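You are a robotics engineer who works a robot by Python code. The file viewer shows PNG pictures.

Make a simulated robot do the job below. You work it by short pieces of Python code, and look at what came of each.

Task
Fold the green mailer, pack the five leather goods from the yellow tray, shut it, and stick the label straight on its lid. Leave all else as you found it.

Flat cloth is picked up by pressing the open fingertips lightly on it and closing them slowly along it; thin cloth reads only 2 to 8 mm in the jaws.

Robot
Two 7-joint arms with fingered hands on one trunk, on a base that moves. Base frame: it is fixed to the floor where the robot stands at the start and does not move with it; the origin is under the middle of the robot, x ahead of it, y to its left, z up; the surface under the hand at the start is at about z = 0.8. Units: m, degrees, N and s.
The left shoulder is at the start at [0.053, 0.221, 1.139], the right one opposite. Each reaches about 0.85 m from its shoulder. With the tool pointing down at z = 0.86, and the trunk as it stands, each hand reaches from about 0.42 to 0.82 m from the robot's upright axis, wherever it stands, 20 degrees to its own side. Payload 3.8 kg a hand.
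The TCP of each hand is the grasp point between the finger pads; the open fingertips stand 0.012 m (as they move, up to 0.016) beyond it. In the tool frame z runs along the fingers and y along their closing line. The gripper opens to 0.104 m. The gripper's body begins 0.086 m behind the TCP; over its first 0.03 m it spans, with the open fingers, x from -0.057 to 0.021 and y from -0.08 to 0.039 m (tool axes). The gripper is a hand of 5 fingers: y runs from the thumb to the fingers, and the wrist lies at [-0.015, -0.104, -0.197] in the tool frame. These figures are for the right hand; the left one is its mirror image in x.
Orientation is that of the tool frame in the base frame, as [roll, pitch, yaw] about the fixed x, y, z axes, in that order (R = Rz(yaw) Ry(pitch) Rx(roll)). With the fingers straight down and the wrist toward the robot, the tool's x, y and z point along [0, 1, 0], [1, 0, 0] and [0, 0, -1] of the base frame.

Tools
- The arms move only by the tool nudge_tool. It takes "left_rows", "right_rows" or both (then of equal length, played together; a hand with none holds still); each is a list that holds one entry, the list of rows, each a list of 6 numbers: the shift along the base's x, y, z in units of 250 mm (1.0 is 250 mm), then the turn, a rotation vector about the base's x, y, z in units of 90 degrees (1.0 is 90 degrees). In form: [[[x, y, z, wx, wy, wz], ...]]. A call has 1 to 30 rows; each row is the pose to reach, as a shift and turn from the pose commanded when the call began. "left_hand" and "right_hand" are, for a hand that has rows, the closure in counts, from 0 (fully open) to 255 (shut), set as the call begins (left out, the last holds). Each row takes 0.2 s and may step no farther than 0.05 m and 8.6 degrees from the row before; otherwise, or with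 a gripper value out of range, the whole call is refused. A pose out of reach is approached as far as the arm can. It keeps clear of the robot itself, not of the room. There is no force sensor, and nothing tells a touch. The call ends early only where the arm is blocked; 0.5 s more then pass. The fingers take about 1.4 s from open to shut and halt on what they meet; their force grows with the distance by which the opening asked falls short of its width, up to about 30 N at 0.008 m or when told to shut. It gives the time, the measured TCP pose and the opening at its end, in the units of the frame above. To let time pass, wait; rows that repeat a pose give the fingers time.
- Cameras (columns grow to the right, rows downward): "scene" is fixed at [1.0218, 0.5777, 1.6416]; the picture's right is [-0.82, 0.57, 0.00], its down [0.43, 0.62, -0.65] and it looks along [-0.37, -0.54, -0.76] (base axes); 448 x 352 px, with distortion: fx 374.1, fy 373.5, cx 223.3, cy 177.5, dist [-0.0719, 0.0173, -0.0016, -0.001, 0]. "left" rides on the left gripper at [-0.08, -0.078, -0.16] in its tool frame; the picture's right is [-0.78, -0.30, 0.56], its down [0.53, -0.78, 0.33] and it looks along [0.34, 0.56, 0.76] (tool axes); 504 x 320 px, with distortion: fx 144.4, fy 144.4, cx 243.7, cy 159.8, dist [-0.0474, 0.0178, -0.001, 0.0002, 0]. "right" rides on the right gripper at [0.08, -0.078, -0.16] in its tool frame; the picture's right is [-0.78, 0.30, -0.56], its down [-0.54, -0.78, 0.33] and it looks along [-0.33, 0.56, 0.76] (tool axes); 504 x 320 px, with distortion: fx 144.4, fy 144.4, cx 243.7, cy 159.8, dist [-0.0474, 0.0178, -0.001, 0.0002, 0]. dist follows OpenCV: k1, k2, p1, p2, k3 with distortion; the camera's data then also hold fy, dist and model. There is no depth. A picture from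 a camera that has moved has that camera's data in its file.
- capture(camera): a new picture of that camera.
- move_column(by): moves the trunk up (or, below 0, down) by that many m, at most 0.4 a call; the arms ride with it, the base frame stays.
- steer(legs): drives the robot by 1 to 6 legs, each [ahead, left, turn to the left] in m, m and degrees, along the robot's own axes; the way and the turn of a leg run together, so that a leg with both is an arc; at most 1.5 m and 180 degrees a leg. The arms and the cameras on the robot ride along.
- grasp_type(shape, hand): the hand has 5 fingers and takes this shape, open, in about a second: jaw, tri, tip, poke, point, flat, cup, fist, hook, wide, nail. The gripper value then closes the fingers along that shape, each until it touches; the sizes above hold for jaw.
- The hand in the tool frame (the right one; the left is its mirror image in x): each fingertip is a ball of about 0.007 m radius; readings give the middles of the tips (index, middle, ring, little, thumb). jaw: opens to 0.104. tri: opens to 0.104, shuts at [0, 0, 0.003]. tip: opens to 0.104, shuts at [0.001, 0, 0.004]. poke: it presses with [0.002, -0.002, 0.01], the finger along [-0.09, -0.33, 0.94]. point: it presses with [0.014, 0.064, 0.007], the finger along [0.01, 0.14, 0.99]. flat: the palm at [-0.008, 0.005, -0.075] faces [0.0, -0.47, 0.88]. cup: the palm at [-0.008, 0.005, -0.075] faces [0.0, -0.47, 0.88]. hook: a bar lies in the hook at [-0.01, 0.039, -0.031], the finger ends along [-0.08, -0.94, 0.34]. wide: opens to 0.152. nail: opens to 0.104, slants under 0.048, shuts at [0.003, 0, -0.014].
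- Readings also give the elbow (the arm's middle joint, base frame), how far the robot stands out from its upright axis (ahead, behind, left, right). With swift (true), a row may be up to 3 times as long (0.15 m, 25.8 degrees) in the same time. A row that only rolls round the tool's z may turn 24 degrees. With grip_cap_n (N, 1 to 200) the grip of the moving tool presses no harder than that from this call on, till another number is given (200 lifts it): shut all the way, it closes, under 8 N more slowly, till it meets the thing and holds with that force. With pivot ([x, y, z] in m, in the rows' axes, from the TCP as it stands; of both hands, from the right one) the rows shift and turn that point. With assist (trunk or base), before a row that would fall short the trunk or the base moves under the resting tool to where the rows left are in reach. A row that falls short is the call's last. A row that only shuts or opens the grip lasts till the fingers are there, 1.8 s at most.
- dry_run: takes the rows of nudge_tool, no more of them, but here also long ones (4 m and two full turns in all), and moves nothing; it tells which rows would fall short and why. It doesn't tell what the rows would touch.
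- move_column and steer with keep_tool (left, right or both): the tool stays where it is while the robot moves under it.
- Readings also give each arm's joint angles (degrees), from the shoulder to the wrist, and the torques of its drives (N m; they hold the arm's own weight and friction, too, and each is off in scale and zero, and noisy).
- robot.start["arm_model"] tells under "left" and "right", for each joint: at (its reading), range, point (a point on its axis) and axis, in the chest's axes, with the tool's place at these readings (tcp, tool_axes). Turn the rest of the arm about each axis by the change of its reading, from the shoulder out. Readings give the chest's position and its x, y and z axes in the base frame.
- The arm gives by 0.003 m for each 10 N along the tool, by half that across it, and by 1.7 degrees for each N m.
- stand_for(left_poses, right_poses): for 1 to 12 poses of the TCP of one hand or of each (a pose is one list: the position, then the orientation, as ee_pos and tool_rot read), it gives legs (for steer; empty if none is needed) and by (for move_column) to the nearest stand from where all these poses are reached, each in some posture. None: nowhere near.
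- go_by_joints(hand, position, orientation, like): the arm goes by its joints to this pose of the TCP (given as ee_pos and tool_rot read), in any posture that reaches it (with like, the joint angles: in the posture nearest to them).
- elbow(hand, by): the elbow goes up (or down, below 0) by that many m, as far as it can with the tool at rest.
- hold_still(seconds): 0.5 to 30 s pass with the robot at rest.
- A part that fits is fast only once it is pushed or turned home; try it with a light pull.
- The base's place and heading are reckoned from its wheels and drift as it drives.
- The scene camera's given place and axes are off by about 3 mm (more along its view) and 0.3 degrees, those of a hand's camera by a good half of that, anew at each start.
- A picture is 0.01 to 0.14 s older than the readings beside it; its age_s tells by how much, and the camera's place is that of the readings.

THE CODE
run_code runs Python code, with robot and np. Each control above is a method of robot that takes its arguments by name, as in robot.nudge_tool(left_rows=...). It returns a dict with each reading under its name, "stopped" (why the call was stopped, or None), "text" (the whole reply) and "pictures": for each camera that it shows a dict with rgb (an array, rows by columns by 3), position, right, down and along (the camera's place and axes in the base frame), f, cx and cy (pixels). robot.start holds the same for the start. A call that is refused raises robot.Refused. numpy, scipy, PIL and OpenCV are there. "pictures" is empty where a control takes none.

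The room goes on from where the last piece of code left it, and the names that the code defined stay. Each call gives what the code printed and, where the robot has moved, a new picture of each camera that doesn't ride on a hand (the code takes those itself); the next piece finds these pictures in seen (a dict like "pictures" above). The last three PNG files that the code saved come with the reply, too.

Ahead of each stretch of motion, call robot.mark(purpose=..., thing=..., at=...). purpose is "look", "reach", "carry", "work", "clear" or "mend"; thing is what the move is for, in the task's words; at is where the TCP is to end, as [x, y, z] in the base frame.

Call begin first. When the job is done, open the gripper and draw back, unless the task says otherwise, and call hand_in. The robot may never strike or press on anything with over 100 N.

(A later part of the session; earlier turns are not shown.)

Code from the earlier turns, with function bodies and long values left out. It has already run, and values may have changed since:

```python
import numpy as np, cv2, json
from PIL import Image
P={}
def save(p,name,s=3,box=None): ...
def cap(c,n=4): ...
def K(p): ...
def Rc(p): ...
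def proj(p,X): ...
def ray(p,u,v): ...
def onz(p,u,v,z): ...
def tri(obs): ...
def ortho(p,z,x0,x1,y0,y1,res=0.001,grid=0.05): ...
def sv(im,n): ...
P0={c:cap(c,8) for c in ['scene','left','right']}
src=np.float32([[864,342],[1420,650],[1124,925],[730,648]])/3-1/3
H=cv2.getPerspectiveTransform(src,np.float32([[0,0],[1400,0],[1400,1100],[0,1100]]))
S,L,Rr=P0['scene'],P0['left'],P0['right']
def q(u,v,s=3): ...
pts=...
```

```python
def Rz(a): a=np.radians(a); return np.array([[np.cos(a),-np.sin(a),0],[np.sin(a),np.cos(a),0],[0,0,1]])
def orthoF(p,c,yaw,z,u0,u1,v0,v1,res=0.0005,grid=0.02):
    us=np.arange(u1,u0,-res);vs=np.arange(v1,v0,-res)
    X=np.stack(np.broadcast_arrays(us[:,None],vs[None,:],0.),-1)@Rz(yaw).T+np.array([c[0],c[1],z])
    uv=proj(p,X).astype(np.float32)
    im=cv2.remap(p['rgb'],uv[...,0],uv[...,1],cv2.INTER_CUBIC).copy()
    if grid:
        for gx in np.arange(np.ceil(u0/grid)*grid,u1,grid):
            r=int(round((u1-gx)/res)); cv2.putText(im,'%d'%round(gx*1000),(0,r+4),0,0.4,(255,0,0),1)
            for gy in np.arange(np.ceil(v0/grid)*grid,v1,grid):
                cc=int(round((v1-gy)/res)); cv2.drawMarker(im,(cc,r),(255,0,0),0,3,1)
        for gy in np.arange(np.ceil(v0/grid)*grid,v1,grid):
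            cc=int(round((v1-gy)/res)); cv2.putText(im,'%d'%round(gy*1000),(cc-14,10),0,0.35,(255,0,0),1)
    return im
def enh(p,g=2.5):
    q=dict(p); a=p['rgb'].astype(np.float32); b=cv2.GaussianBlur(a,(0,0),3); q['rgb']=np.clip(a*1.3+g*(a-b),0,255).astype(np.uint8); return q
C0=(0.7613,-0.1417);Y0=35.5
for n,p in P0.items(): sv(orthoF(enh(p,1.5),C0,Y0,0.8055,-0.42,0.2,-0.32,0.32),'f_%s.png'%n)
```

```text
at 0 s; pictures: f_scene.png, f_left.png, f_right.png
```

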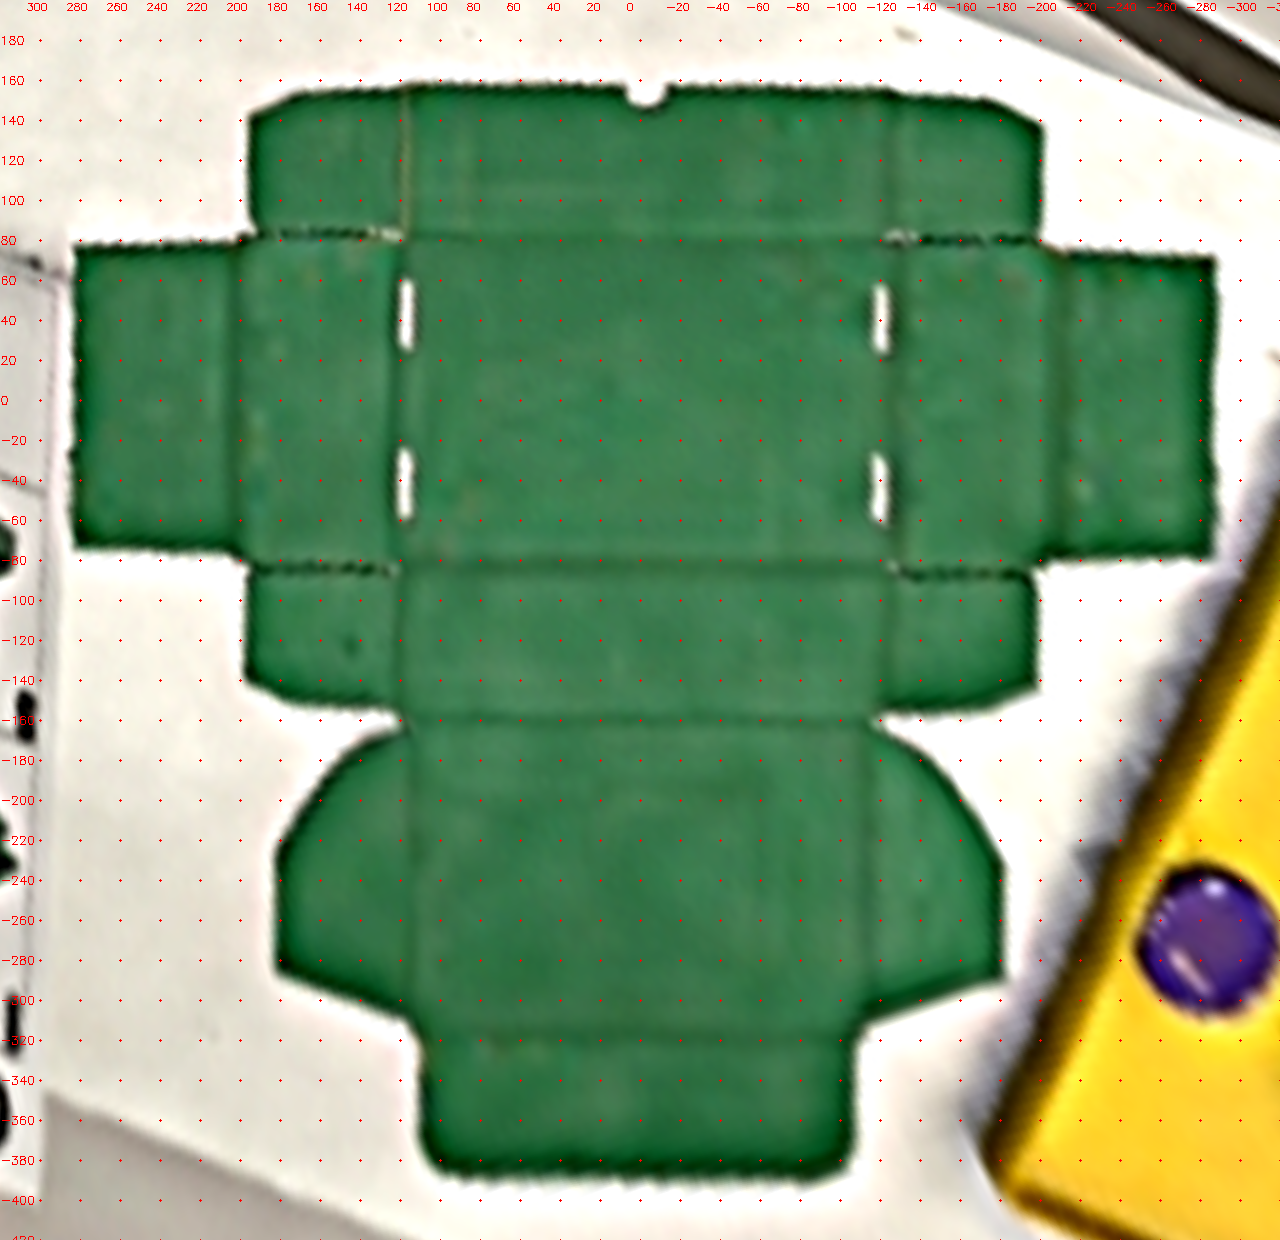

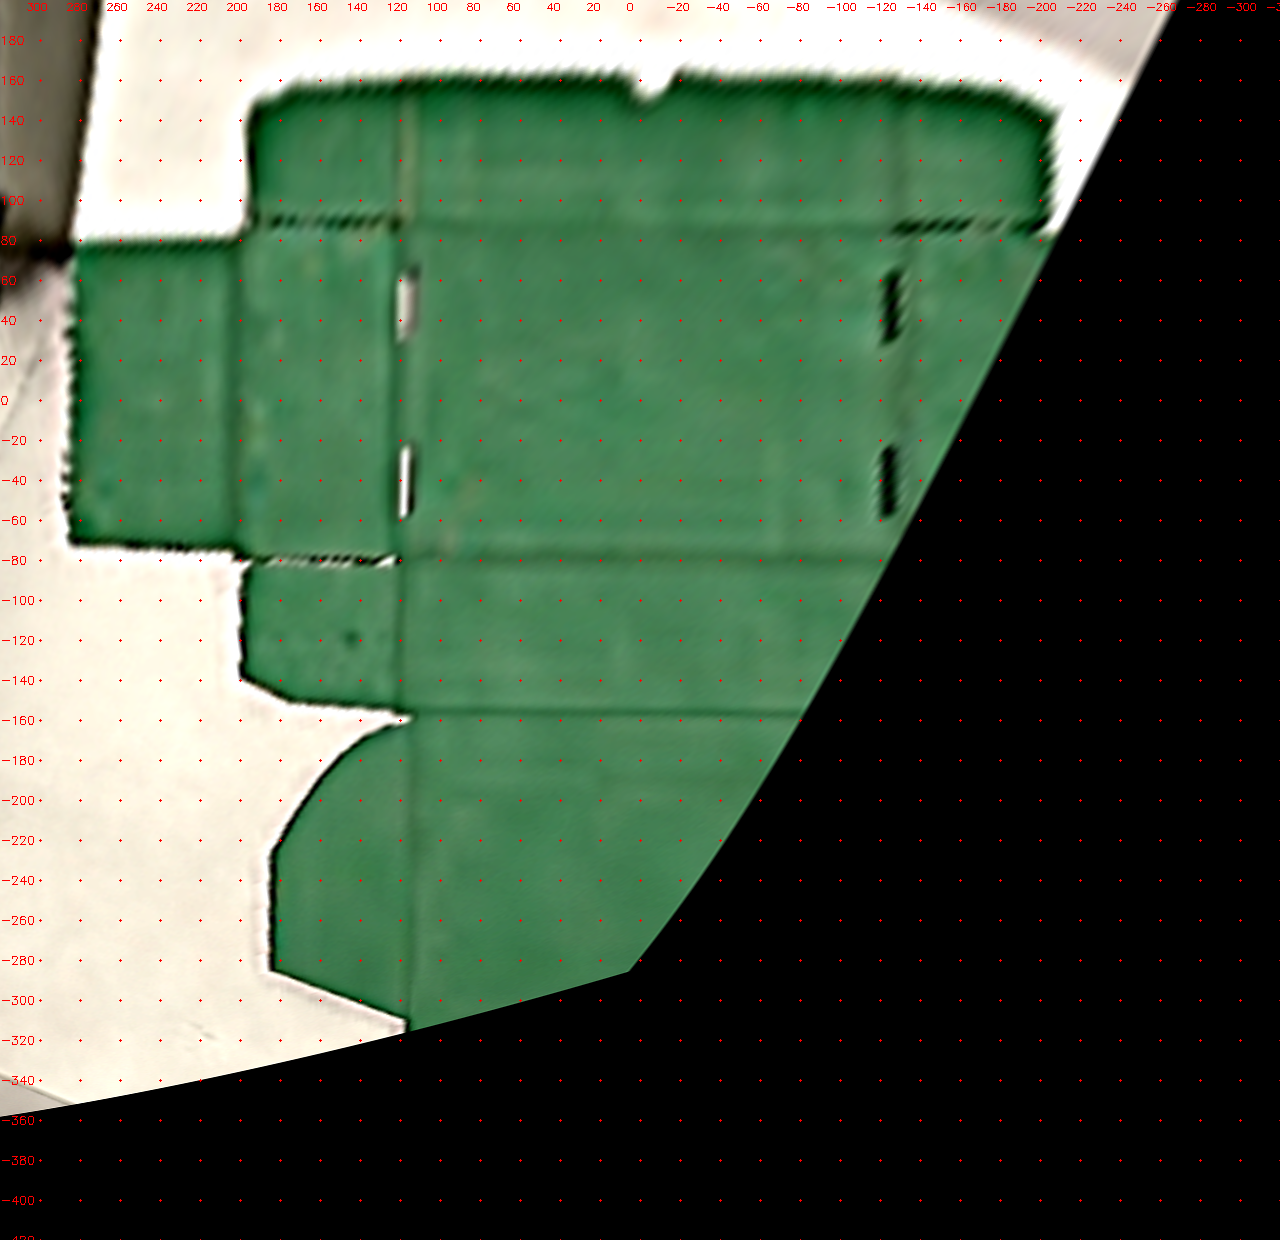

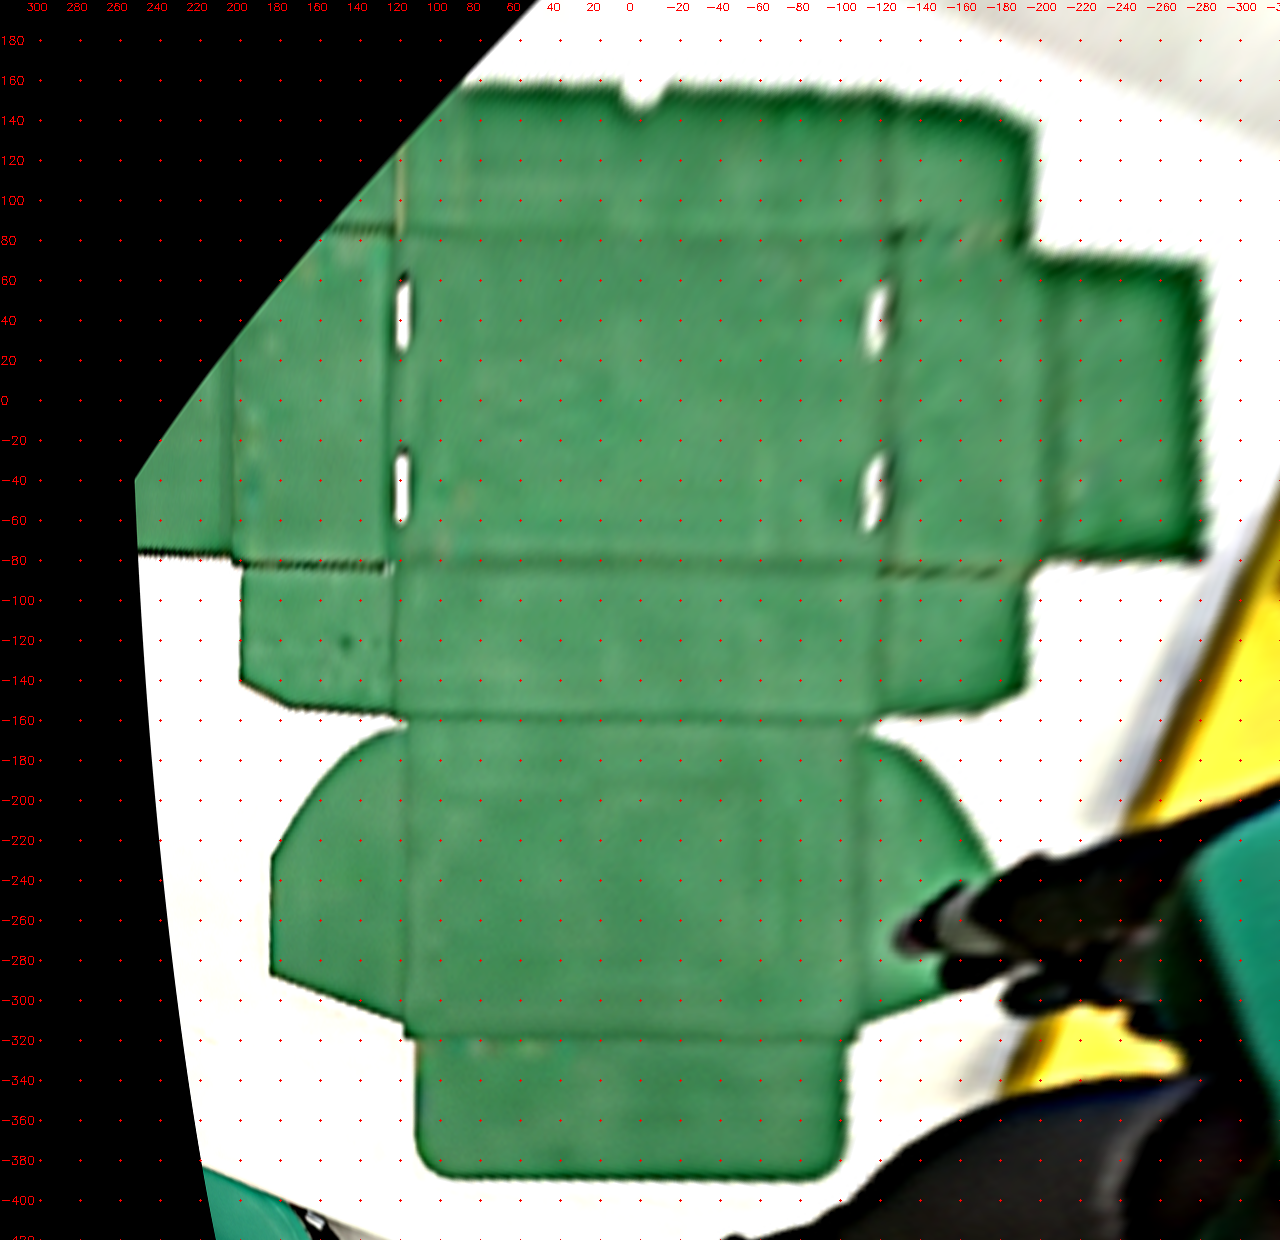

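```python
a=cv2.resize(Rr['rgb'][120:260,200:340],None,fx=7,fy=7,interpolation=cv2.INTER_CUBIC)
b=cv2.resize(L['rgb'][120:260,160:300],None,fx=7,fy=7,interpolation=cv2.INTER_CUBIC)
g=lambda im,gm=0.6:(255*(im/255.)**gm).astype(np.uint8)
sv(g(np.hstack([b,a])),'tips.png')
sv(g(cv2.resize(S['rgb'][0:90,165:255],None,fx=11,fy=11,interpolation=cv2.INTER_CUBIC)),'hs.png')
print('board top corner',tri([(S,*q(864,342)),(L,*q(433,250))]))
print('board bottom corner',tri([(S,*q(730,648)),(L,*q(712,398))]), onz(S,*q(1124,925),0.803))
for nm,uv in dict(tFL=(178,438),tNL=(488,266),tNR=(345,163),tFR=(46,303)).items(): print(nm,onz(S,*q(*uv),0.82))
print('table corner',onz(S,*q(401,126),0.803),onz(S,*q(860,365),0.803),onz(S,*q(670,1055),0.803),onz(S,*q(0,392),0.803))
r=robot.dry_run(right_rows=[[[1.7,1.2,-0.4,0,0,0]]]); print(r)
print(robot.stand_for(right_poses=[[0.90,-0.05,0.82,180,0,125]]))
print(robot.stand_for(left_poses=[[0.90,-0.05,0.82,180,0,90]]))
```

```text
board top corner (array([0.50011035, 0.09469403, 1.06748421]), [0.0007, 0.0007])
board bottom corner (array([0.64702665, 0.13048898, 0.80695312]), [0.0003, 0.0003]) [0.55122029 0.51173468 0.803     ]
tFL [ 0.9719646  -0.40856236  0.82      ]
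tNL [ 0.55767262 -0.48531583  0.82      ]
tNR [ 0.60520083 -0.8088253   0.82      ]
tFR [ 1.03011154 -0.73234323  0.82      ]
table corner [ 0.48825988 -0.88389816  0.803     ] [ 0.29071723 -0.10075729  0.803     ] [0.89121834 0.38821042 0.803     ] [ 1.11696682 -0.62209958  0.803     ]
{'stopped': None, 'text': 'right hand would fall short: row 1 (row 1: the arm is stretched; short by 0.144 m and 0.0 degrees; no clear posture reaches the last pose from here; it does with the base 0.2 m ahead and 0.0 to the left; with assist the robot looks for a place from which the rows are in reach)\nright fingertips at the last pose, as now bent (base frame): [[0.944, -0.054, 0.831], [0.945, -0.071, 0.83], [0.945, -0.088, 0.834], [0.943, -0.103, 0.853], [0.827, -0.061, 0.832]]', 'right hand would fall short': 'row 1 (row 1: the arm is stretched; short by 0.144 m and 0.0 degrees; no clear posture reaches the last pose from here; it does with the base 0.2 m ahead and 0.0 to the left; with assist the robot looks for a place from which the rows are in reach)', 'right fingertips at the last pose, as now bent (base frame)': [[0.944, -0.054, 0.831], [0.945, -0.071, 0.83], [0.945, -0.088, 0.834], [0.943, -0.103, 0.853], [0.827, -0.061, 0.832]], 'pictures': {}}
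{'stopped': None, 'text': 'legs: [[0.15, -0.075, 0.0], [0.0, 0.0, 30.0]]\nby: -0.1', 'legs': [[0.15, -0.075, 0.0], [0.0, 0.0, 30.0]], 'by': -0.1, 'pictures': {}}
{'stopped': None, 'text': 'legs: [[0.15, -0.15, 0.0], [0.0, 0.0, -15.0]]\nby: -0.1', 'legs': [[0.15, -0.15, 0.0], [0.0, 0.0, -15.0]], 'by': -0.1, 'pictures': {}}
at 0 s; pictures: scene, tips.png, hs.png
```

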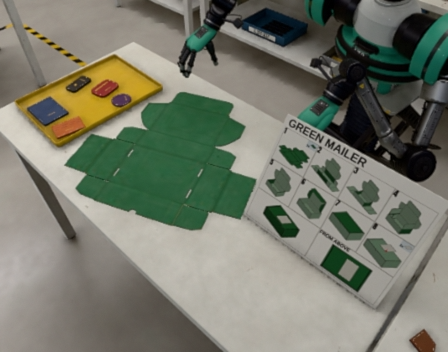

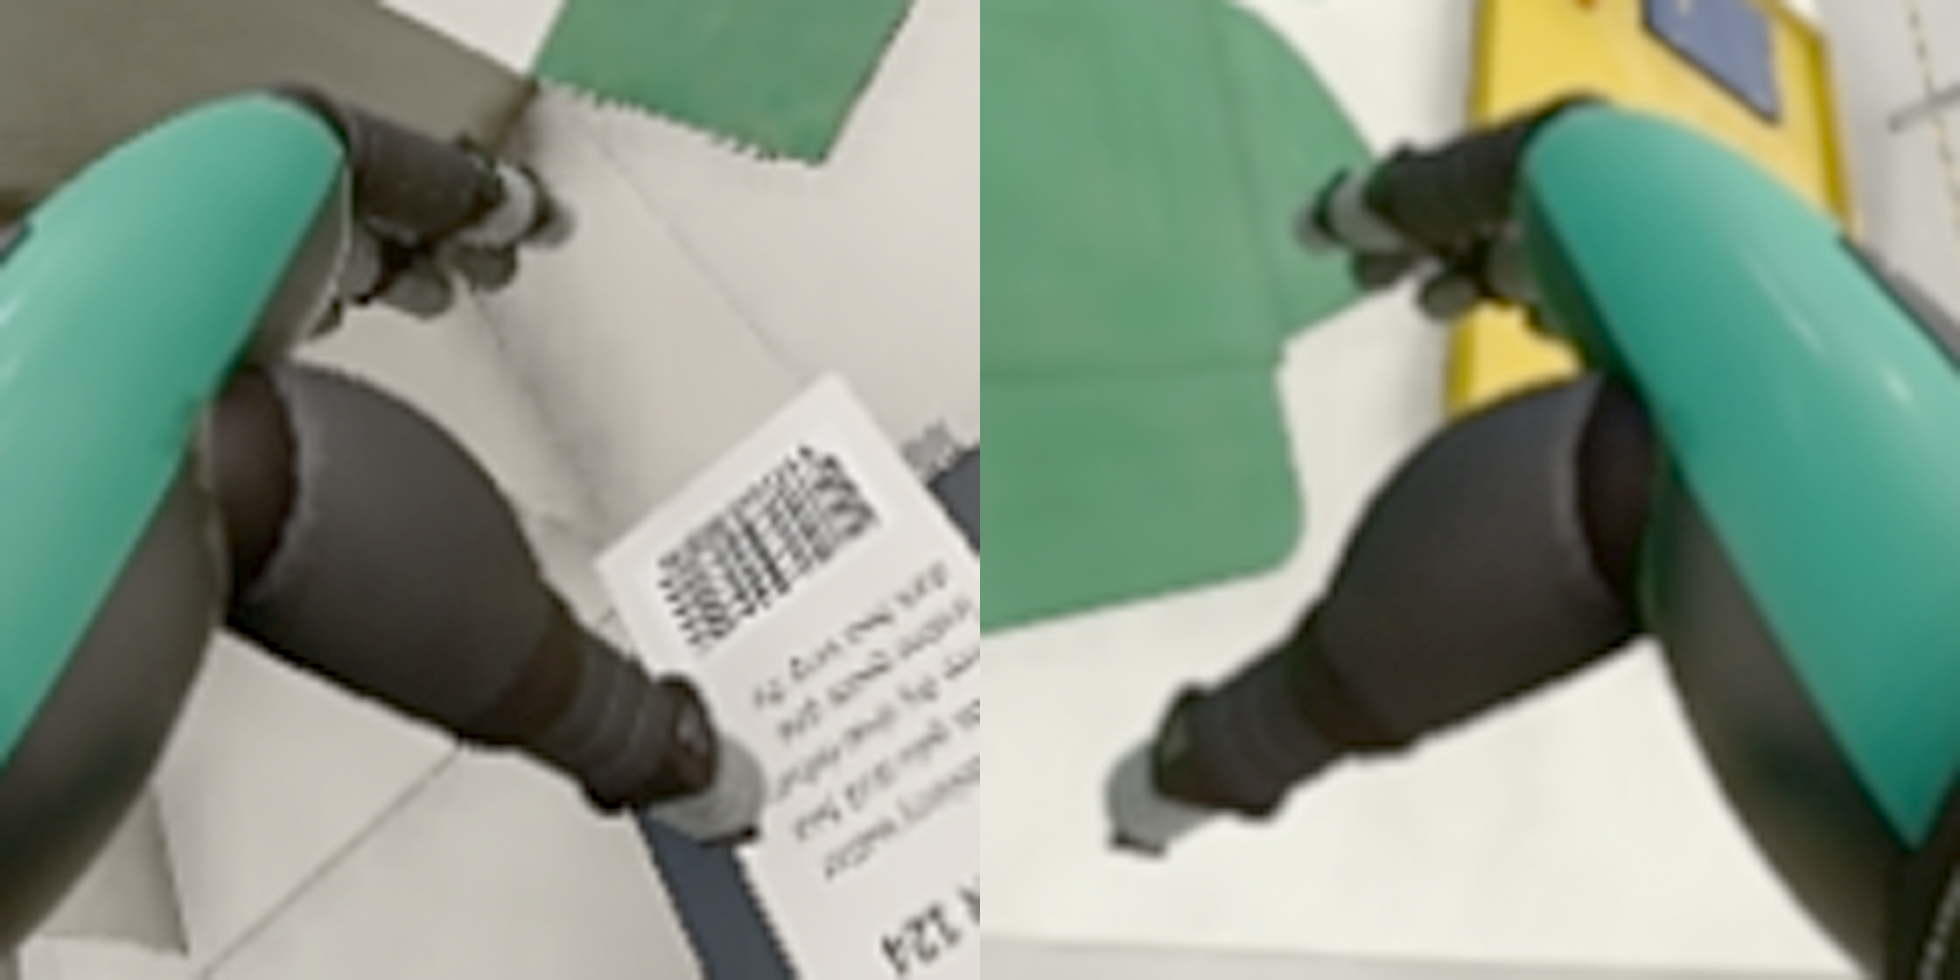

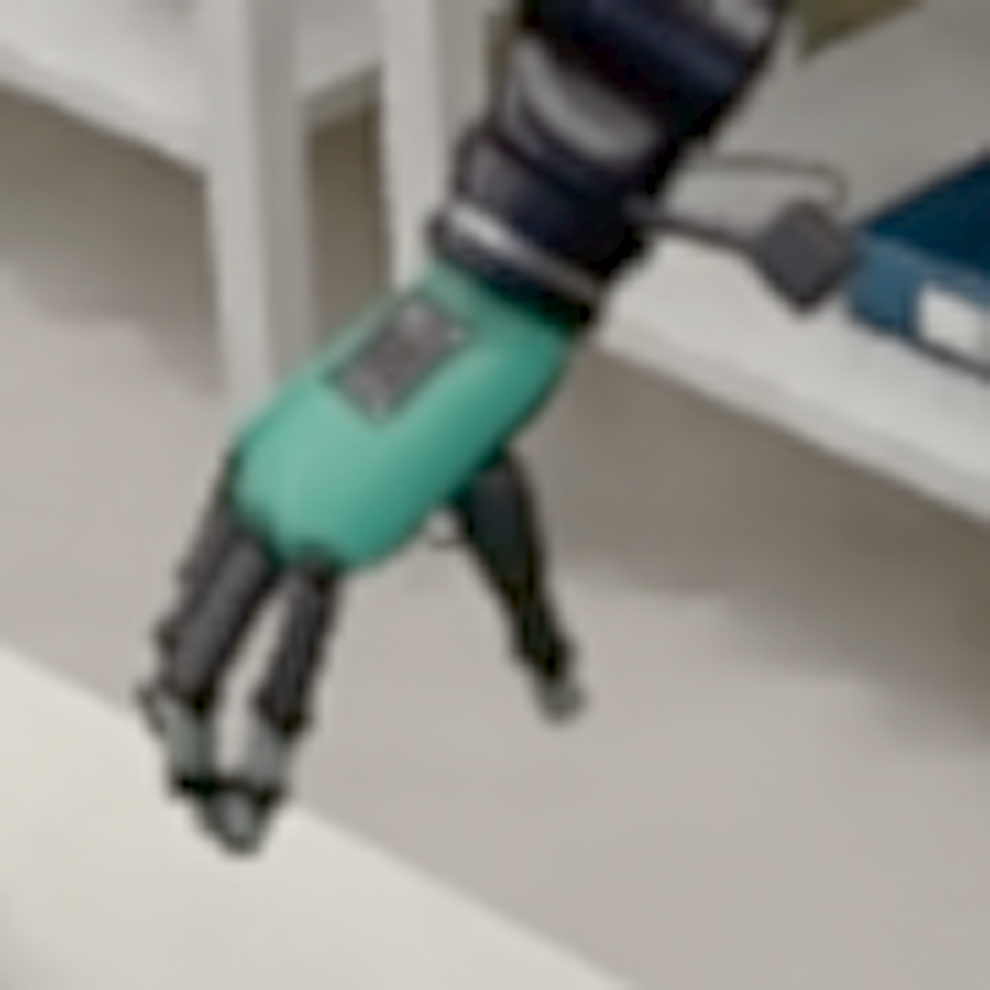

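```python
from scipy.spatial.transform import Rotation as Rot, Slerp
AM=robot.start['arm_model']
def fk(side,qd):
    m=AM[side]; R=np.eye(3); t=np.zeros(3); pts=[];axs=[]
    for i in range(7):
        p=np.array(m['point'][i]);a=np.array(m['axis'][i]);a=a/np.linalg.norm(a)
        pw=R@p+t; aw=R@a; pts.append(pw);axs.append(aw)
        Ri=Rot.from_rotvec(aw*np.radians(qd[i]-m['at'][i])).as_matrix()
        R=Ri@R; t=Ri@(t-pw)+pw
    return R@np.array(m['tcp'])+t, R@np.array(m['tool_axes']).T, np.array(pts),np.array(axs)
for s in ['left','right']:
    p,R,pts,axs=fk(s,np.zeros(7)); print(s,p.round(3),'\n',R.round(2),'\n',pts.round(3),'\n',axs.round(2))
def draw(p,segs,s=3,box=None,gm=1.0,col=(255,0,255),pts=None):
    a=p['rgb']; o=np.zeros(2)
    if box: a=a[box[1]:box[3],box[0]:box[2]]; o=np.array(box[:2])
    im=cv2.resize(g(a,gm),None,fx=s,fy=s,interpolation=cv2.INTER_CUBIC).copy()
    for sg in segs:
        sg=np.array(sg,float)
        d=np.concatenate([np.linspace(sg[i],sg[i+1],8) for i in range(len(sg)-1)])
        uv=(proj(p,d)-o+0.5)*s-0.5
        ok=np.abs(uv).max(1)<5000
        for i in range(len(uv)-1):
            if ok[i] and ok[i+1]: cv2.line(im,tuple(np.round(uv[i]*8).astype(int)),tuple(np.round(uv[i+1]*8).astype(int)),col,1,cv2.LINE_AA,3)
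    if pts is not None:
        for uv in (proj(p,np.array(pts))-o+0.5)*s-0.5:
            if abs(uv).max()<5000: cv2.circle(im,tuple(np.round(uv).astype(int)),3,(255,255,0),1)
    return im
segs=[[[0,0,0],[0,0,1.3]]]
for z in [0.8,1.0]:
  for r_ in [0.1,0.15]: segs.append([[r_*np.cos(a),r_*np.sin(a),z] for a in np.linspace(0,6.29,20)])
sv(draw(S,segs,7,(280,0,448,170),0.5),'t.png')
sv(g(cv2.resize(L['rgb'][200:320,300:504],None,fx=6,fy=6,interpolation=cv2.INTER_CUBIC),0.6),'t2.png')
for z in [0.2,0.3,0.4]: print(z,onz(L,*q(1335,718),z),onz(Rr,*q(215,745),z))
```

```text
left [ 0.005  0.206 -0.84 ] 
 [[ 0.   0.8 -0.6]
 [ 1.  -0.   0. ]
 [ 0.  -0.6 -0.8]] 
 [[ 0.04   0.152  0.   ]
 [ 0.04   0.221  0.   ]
 [ 0.04   0.221 -0.087]
 [ 0.069  0.221 -0.292]
 [ 0.04   0.221 -0.397]
 [ 0.04   0.221 -0.62 ]
 [ 0.04   0.221 -0.675]] 
 [[ 0. -1.  0.]
 [ 1. -0.  0.]
 [-0.  0.  1.]
 [-0. -1.  0.]
 [-0.  0.  1.]
 [-0. -1.  0.]
 [-0. -0.  1.]]
right [ 0.005 -0.206 -0.84 ] 
 [[-0.   0.8 -0.6]
 [ 1.   0.  -0. ]
 [ 0.  -0.6 -0.8]] 
 [[ 0.04  -0.152  0.   ]
 [ 0.04  -0.221  0.   ]
 [ 0.04  -0.221 -0.087]
 [ 0.069 -0.221 -0.292]
 [ 0.04  -0.221 -0.397]
 [ 0.04  -0.221 -0.62 ]
 [ 0.04  -0.221 -0.675]] 
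 [[ 0. -1.  0.]
 [-1.  0. -0.]
 [ 0. -0. -1.]
 [-0. -1.  0.]
 [ 0. -0. -1.]
 [ 0. -1.  0.]
 [ 0. -0. -1.]]
0.2 [ 0.18955918 -0.22154874  0.2       ] [ 0.22470756 -0.1281797   0.2       ]
0.3 [ 0.20679663 -0.19476898  0.3       ] [ 0.24260546 -0.14521826  0.3       ]
0.4 [ 0.22403408 -0.16798921  0.4       ] [ 0.26050335 -0.16225683  0.4       ]
at 0 s; pictures: t.png, t2.png
```

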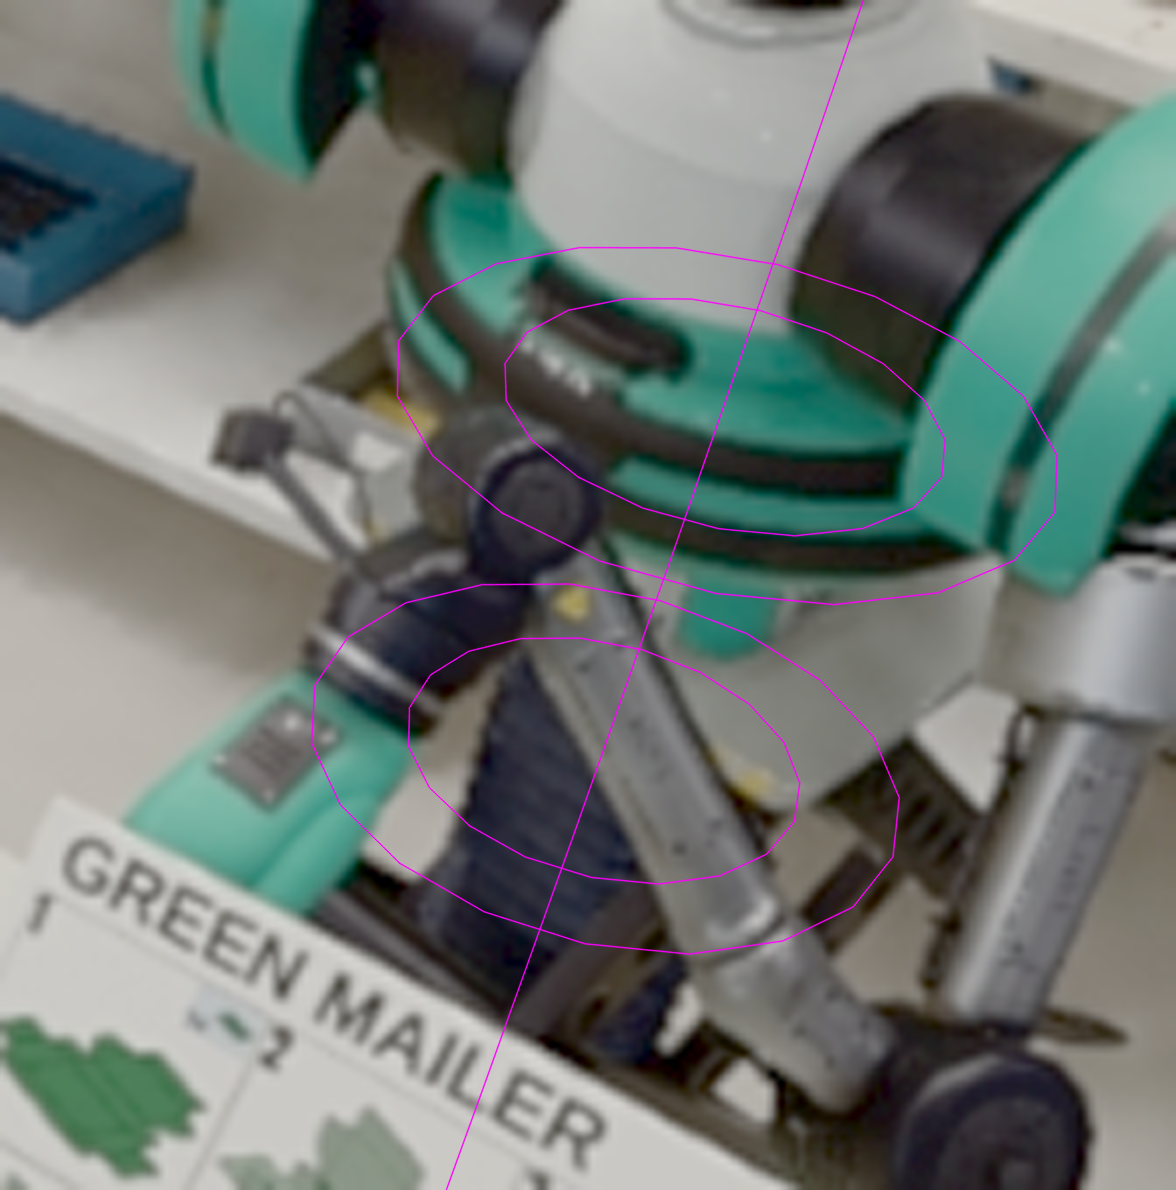

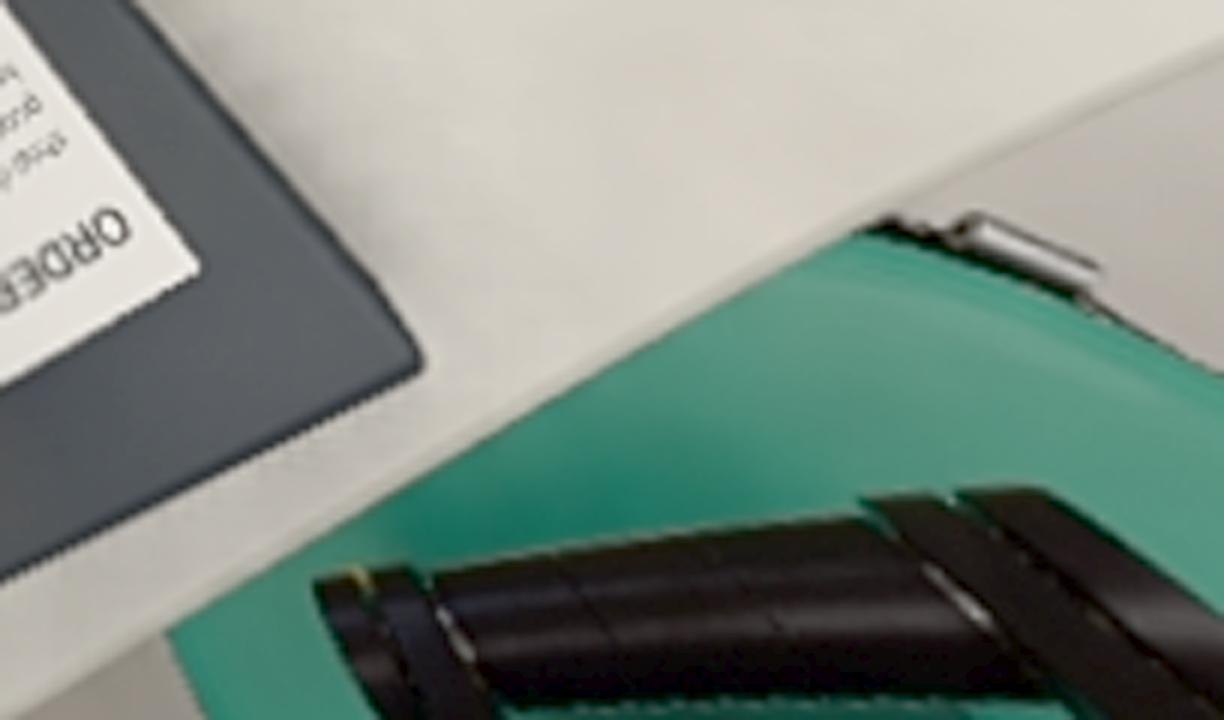

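```python
TA=13.0
def tb(X): X=np.asarray(X,float); return X@Rz(TA)   # base -> table frame
sv(orthoF(enh(L,2),(0,0),TA,0.803,0.22,0.75,-0.25,0.4,0.0005),'a.png')
sv(orthoF(enh(S,1),(0,0),TA,0.803,0.22,1.0,-1.0,0.1,0.0008,0.05),'b.png')
sv(orthoF(enh(Rr,1),(0,0),TA,0.803,0.22,1.0,-1.0,0.1,0.0008,0.05),'c.png')
for nm,uv in dict(shelfleg=(565,110),shelfleg2=(357,18),tleg=(212,712),tape0=(65,75),tape1=(255,192)).items(): print(nm,tb(onz(S,*q(*uv),0.0)).round(2))
for uv in [(935,268),(950,340),(992,412),(868,212)]: print(tb(onz(Rr,*q(*uv),0.0)).round(2))
```

```text
shelfleg [-0.91 -1.93  0.  ]
shelfleg2 [-0.88 -2.88 -0.  ]
tleg [ 0.91 -0.93  0.  ]
tape0 [-0.04 -3.27  0.  ]
tape1 [-0.06 -2.24  0.  ]
[ 3.48 -2.58  0.  ]
[ 2.73 -2.61  0.  ]
[ 2.31 -3.02  0.  ]
[ 3.4  -1.81  0.  ]
at 0 s; pictures: a.png, b.png, c.png
```

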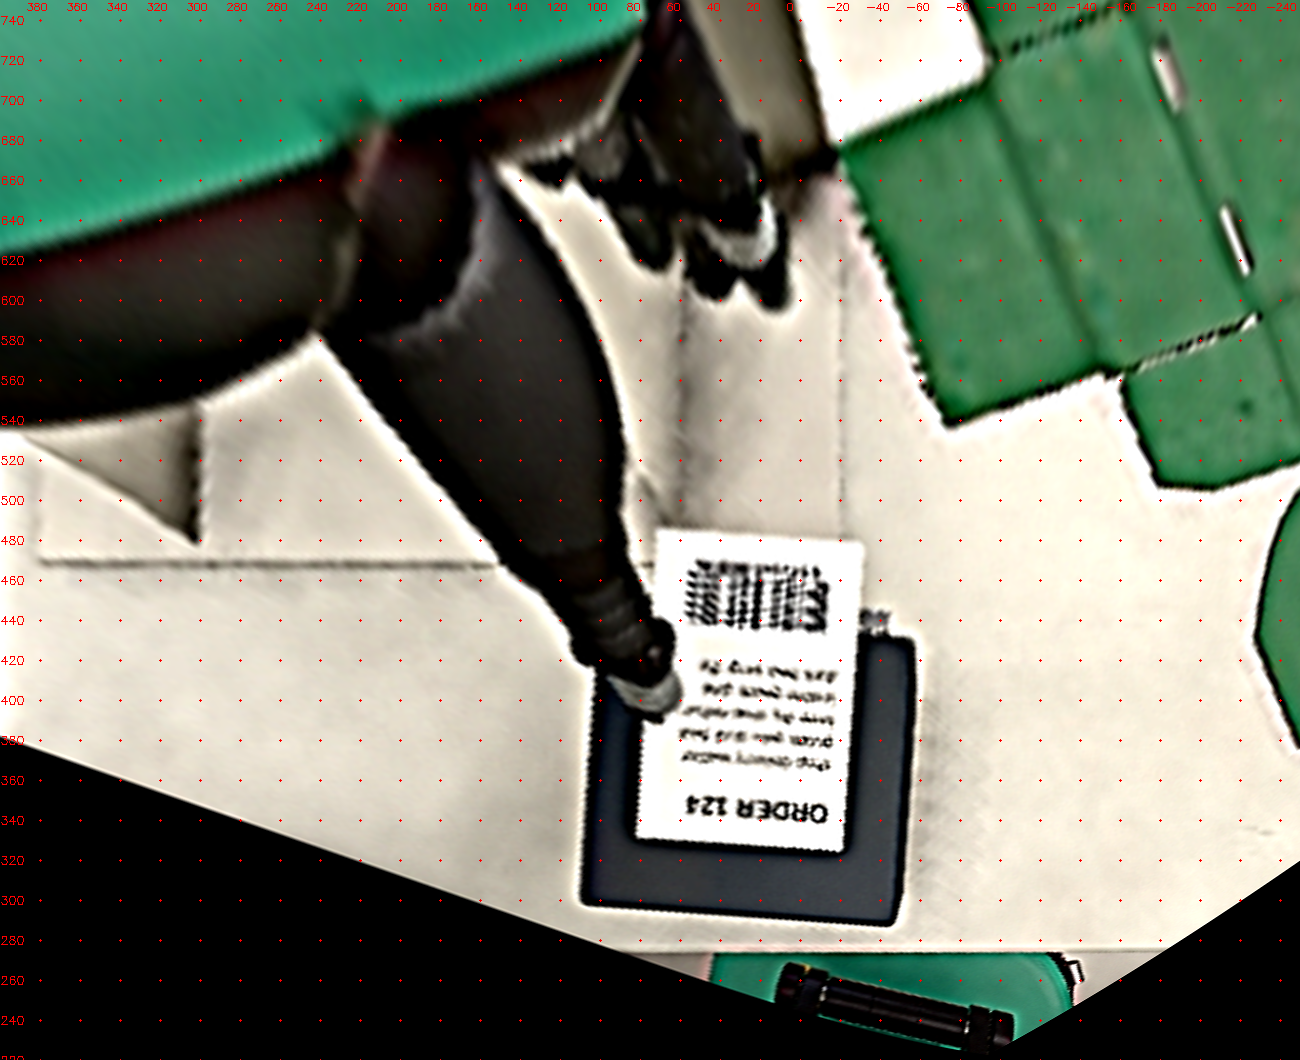

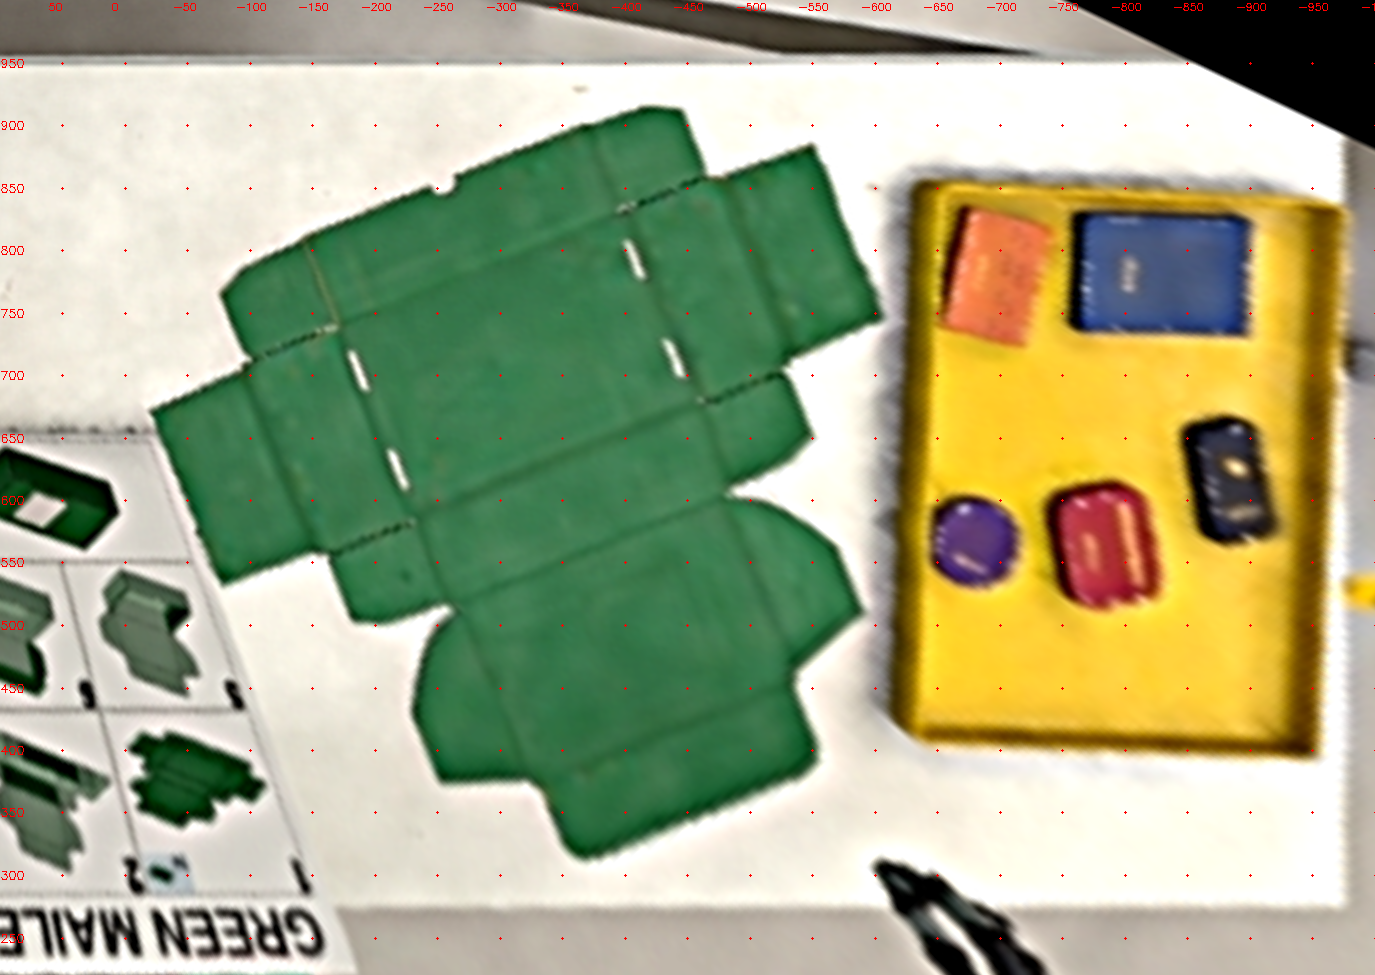

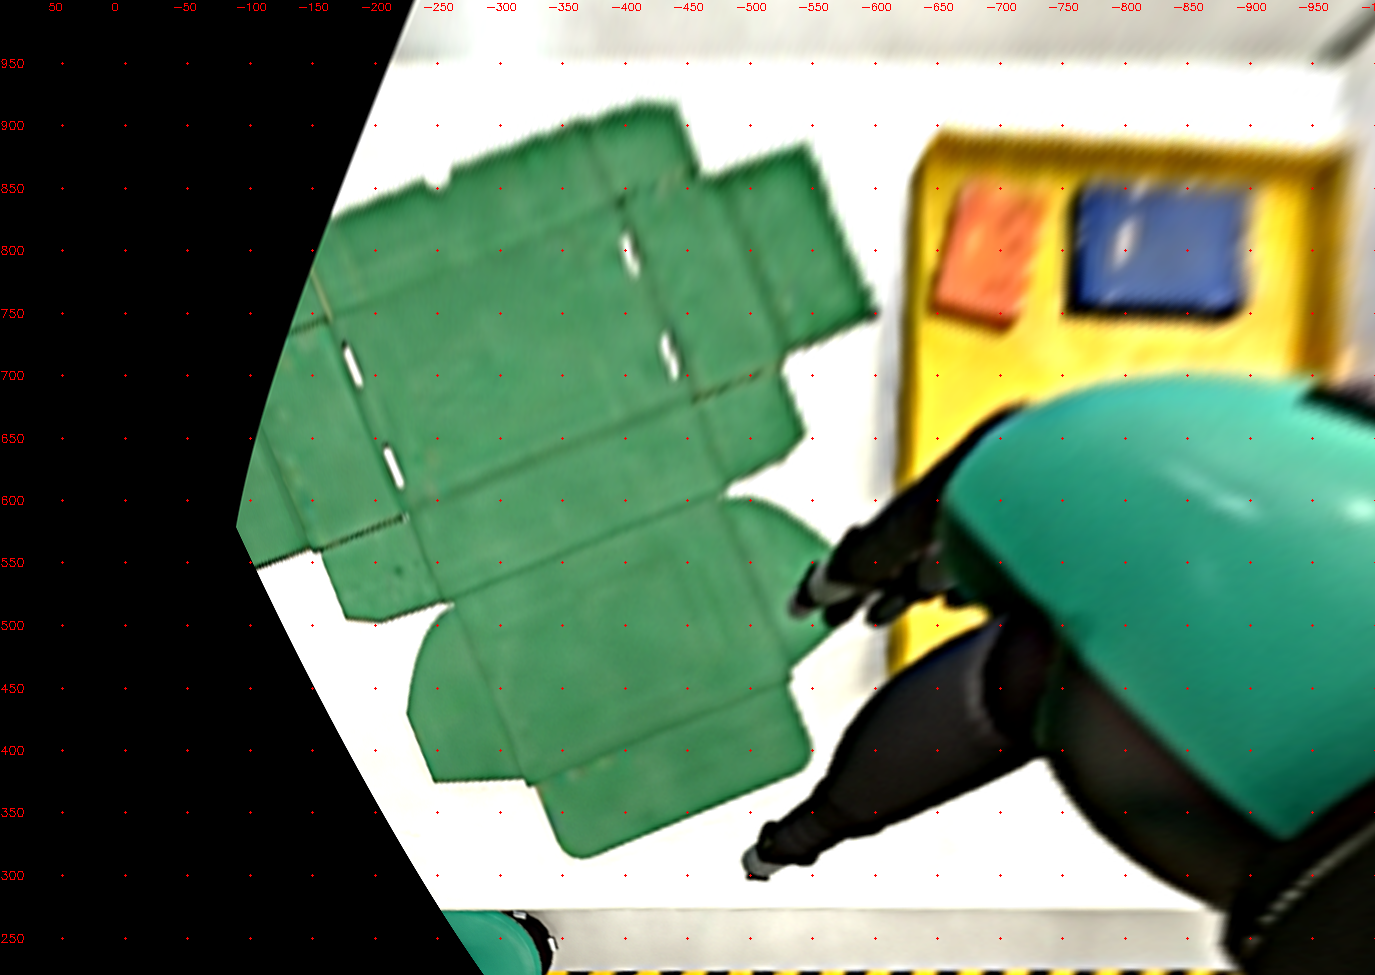

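```python
half=[(157,0),(157,121),(153,172),(141,197),(84,197),(82,201),(77,208),(76,284),(-76,284),(-77,208),(-82,201),(-84,197),(-141,197),(-153,172),(-157,121),(-162,113),(-172,140),(-190,158),(-230,182),(-287,182),(-311,113),(-318,107),(-375,107),(-388,94),(-388,0)]
def outline(h): 
    h=np.array(h,float)/1000; return np.vstack([h,(h*[1,-1])[::-1]])
def dens(P,st=0.006):
    o=[]
    for i in range(len(P)):
        a,b=P[i],P[(i+1)%len(P)]; n=max(1,int(np.linalg.norm(b-a)/st)); o+=list(np.linspace(a,b,n,endpoint=False))
    return np.array(o)
from scipy import ndimage as ndi
res=0.002; n0,t0=-0.3,-1.3; G=np.zeros((800,950),np.uint8)
def fill(P): cv2.fillPoly(G,[np.round((np.array(P)-[n0,t0])/res)[:,::-1].astype(np.int32)],1)
fill([(0.47,-0.02),(0.662,-0.018),(0.662,0.375),(0.47,0.375)])
fill([(0.29,-0.05),(0.44,-0.06),(0.44,0.11),(0.295,0.11)])
fill([(0.425,-0.61),(0.86,-0.626),(0.85,-0.96),(0.41,-0.945)])
SD=(ndi.distance_transform_edt(1-G)-ndi.distance_transform_edt(G))*res
def clr(O,ns,ts,psi):
    P=O@Rz(psi)[:2,:2].T
    i=np.round((ns[:,None,None]+P[:,0]-n0)/res).astype(int); j=np.round((ts[None,:,None]+P[:,1]-t0)/res).astype(int)
    return SD[np.clip(i,0,799),np.clip(j,0,949)].min(-1)
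Of=dens(outline(half)); On=dens(outline(half[:15]+[(-159,0)]))
ns=np.arange(0.38,0.78,0.02); ts=np.arange(-0.55,-0.1,0.005)
for nm,O in [('flat',Of),('lid up',On)]:
    print(nm,'      ',' '.join('%8d'%(n*1000) for n in ns[::2]))
    for psi in range(-50,190,10):
        c=clr(O,ns,ts,psi)[::2]
        print('%5d     '%psi,' '.join('%3d@%4d'%(1000*r.max(),1000*ts[r.argmax()]) for r in c))
```

```text
flat             380      420      460      500      540      580      620      660      700      740
  -50       20@-409   7@-399 -12@-399 -18@-394 -20@-394 -22@-399 -16@-384  -6@-374  -4@-374  -4@-374
  -40       18@-389  -2@-379  -8@-374  -7@-374 -10@-374 -20@-359 -22@-364 -18@-359  -2@-349   2@-349
  -30       20@-354  14@-354   7@-359 -10@-349 -18@-344 -16@-344  -6@-334  -4@-334  -7@-334   4@-329
  -20       12@-364  11@-364   2@-314  -2@-319  -4@-319  -6@-324  -4@-324   4@-319  17@-309  18@-309
  -10       10@-364 -18@-334 -11@-324   2@-319   2@-319   4@-319   6@-319   8@-319  12@-314  40@-289
    0      -10@-334 -10@-334 -10@-334 -10@-334  12@-314  12@-314  12@-314  14@-314  14@-319  14@-314
   10      -12@-339 -14@-334 -14@-329 -11@-324  -6@-324   4@-314   4@-319   8@-314  11@-314  17@-309
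   20      -12@-339 -18@-334 -18@-334 -10@-329  -4@-324   4@-319   6@-319   8@-319   8@-319  17@-309
   30       -6@-329  -8@-334  -6@-334  -8@-334   2@-329   2@-309   2@-304   4@-304   4@-304   4@-304
   40       22@-319  14@-329  14@-334  -8@-319 -20@-309 -10@-294  -2@-289  -4@-284  -2@-284  -2@-289
   50       44@-329  15@-304  -4@-289 -12@-284 -14@-284 -16@-289 -12@-259  -8@-259  -6@-259  -4@-259
   60       16@-289  -6@-274  -4@-274  -6@-274 -16@-244 -19@-244 -22@-249  -8@-234  -6@-234  -6@-234
   70       14@-264  10@-264 -14@-249 -26@-239 -26@-239 -10@-224  -6@-219  -6@-224  -2@-219  -2@-219
   80        2@-234 -11@-219 -14@-224 -12@-224 -14@-229 -12@-224   6@-209  10@-209  10@-209  12@-209
   90        2@-219   2@-219   2@-219   2@-219   2@-219   4@-219   6@-219  22@-204  24@-204  26@-204
  100       -6@-229  -4@-219  -6@-214   2@-209   6@-209  10@-204  14@-199  20@-199  24@-194  26@-194
  110      -14@-229 -10@-219  -4@-219  -4@-219  -2@-219   2@-219  10@-209  17@-204  26@-199  30@-194
  120      -18@-244 -12@-239  -8@-234  -6@-234  -6@-234  -4@-234   8@-229  16@-219  28@-209  39@-199
  130      -20@-274 -10@-264  -2@-259   2@-259   2@-259   4@-259   7@-254  17@-244  32@-234  55@-229
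  140       -8@-294  -6@-294   2@-289   2@-289   4@-289  16@-279  16@-279  20@-274  34@-264  50@-249
  150       -4@-314   4@-309   5@-309   6@-309   8@-309   8@-309  26@-294  30@-289  33@-289  50@-284
  160       -6@-349   4@-344   2@-314   2@-314   2@-319   4@-314   4@-319  20@-304  36@-289  38@-289
  170       10@-364 -18@-334 -11@-324   2@-319   2@-319   4@-319   6@-319   8@-319  12@-314  44@-284
  180      -10@-334 -10@-334 -10@-334 -10@-334  12@-314  12@-314  12@-314  14@-314  14@-319  14@-314
lid up             380      420      460      500      540      580      620      660      700      740
  -50       62@-359  53@-339  57@-319  56@-314  62@-314  58@-309  60@-309  66@-304  78@-294  93@-279
  -40       46@-349  35@-339  38@-329  40@-329  29@-314  40@-299  40@-304  43@-299  54@-294  70@-279
  -30       20@-354  32@-334  30@-334  12@-314  14@-314  14@-314  27@-299  36@-294  38@-294  50@-284
  -20       12@-364  11@-364   2@-314   2@-314   2@-319   4@-314   4@-319  20@-304  36@-289  38@-289
  -10       10@-364 -18@-334 -11@-324   2@-319   2@-319   4@-319   6@-319   8@-319  12@-314  44@-284
    0      -10@-334 -10@-334 -10@-334 -10@-334  12@-314  12@-314  12@-314  14@-314  14@-319  14@-314
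   10      -12@-339 -14@-334 -14@-329 -11@-324  -6@-324   4@-314   4@-319   8@-314  11@-314  17@-309
   20      -12@-339 -18@-334 -18@-334 -10@-329  -4@-324   4@-319   6@-319   8@-319   8@-319  17@-309
   30       -6@-329  -8@-334  -6@-334  -8@-334   2@-329  11@-319  16@-319  18@-319  18@-319  18@-319
   40       22@-319  14@-329  14@-334  12@-339  12@-339  16@-334  30@-324  34@-319  35@-319  36@-319
   50       44@-329  40@-329  42@-334  40@-334  40@-339  42@-339  41@-339  55@-324  60@-324  64@-324
   60       58@-329  56@-334  58@-334  56@-339  56@-339  64@-329  64@-334  66@-334  77@-324  82@-319
   70       80@-329  76@-334  76@-334  74@-334  76@-339  78@-339  82@-329  94@-324  96@-324 100@-319
   80      102@-329  99@-329 100@-334  98@-334  98@-339 100@-339 102@-339 108@-329 120@-319 122@-324
   90      116@-334 116@-334 116@-334 116@-334 118@-334 118@-334 120@-334 125@-329 134@-319 140@-314
  100      109@-344 109@-334 111@-329 110@-324 110@-319 114@-314 120@-309 124@-304 128@-304 133@-299
  110       96@-354  96@-339  98@-324  94@-314  92@-314  94@-314 100@-309 107@-299 115@-294 124@-289
  120       80@-359  78@-339  78@-319  76@-314  74@-314  76@-314  79@-309  88@-304 100@-294 112@-284
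  130       62@-359  53@-339  57@-319  56@-314  62@-314  58@-309  60@-309  66@-304  78@-294  93@-279
  140       46@-349  35@-339  38@-329  40@-329  29@-314  40@-299  40@-304  43@-299  54@-294  70@-279
  150       20@-354  32@-334  30@-334  12@-314  14@-314  14@-314  27@-299  36@-294  38@-294  50@-284
  160       12@-364  11@-364   2@-314   2@-314   2@-319   4@-314   4@-319  20@-304  36@-289  38@-289
  170       10@-364 -18@-334 -11@-324   2@-319   2@-319   4@-319   6@-319   8@-319  12@-314  44@-284
  180      -10@-334 -10@-334 -10@-334 -10@-334  12@-314  12@-314  12@-314  14@-314  14@-319  14@-314
at 0 s; pictures: none, as the robot has not moved
```

```python
st=robot.start
def RT(rpy): return Rot.from_euler('xyz',rpy,degrees=True).as_matrix()
def pose(s,side): return np.array(s[side+'_ee_pos']),RT(s[side+'_tool_rot'])
ims=[]
for side,p in [('left',L),('right',Rr)]:
    t,R=pose(st,side); tips=np.array(st[side+'_fingertips'])@R.T+t
    c=proj(p,tips[4]); box=(int(c[0])-20,int(c[1])-25,int(c[0])+20,int(c[1])+15)
    th=np.linspace(0,6.3,30)
    segs=[tips[4]+0.007*(np.outer(np.cos(th),R[:,1])+np.outer(np.sin(th),R[:,2]))]
    for al in [0.004,0.008,0.012]:
        segs.append([tips[4]+R@np.array([x,-0.007,al]) for x in(-0.005,0.005)])
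    ims.append(draw(p,segs,20,box,0.6,pts=[tips[4]]))
sv(np.hstack(ims),'a.png')
```

```text
at 0 s; pictures: a.png
```

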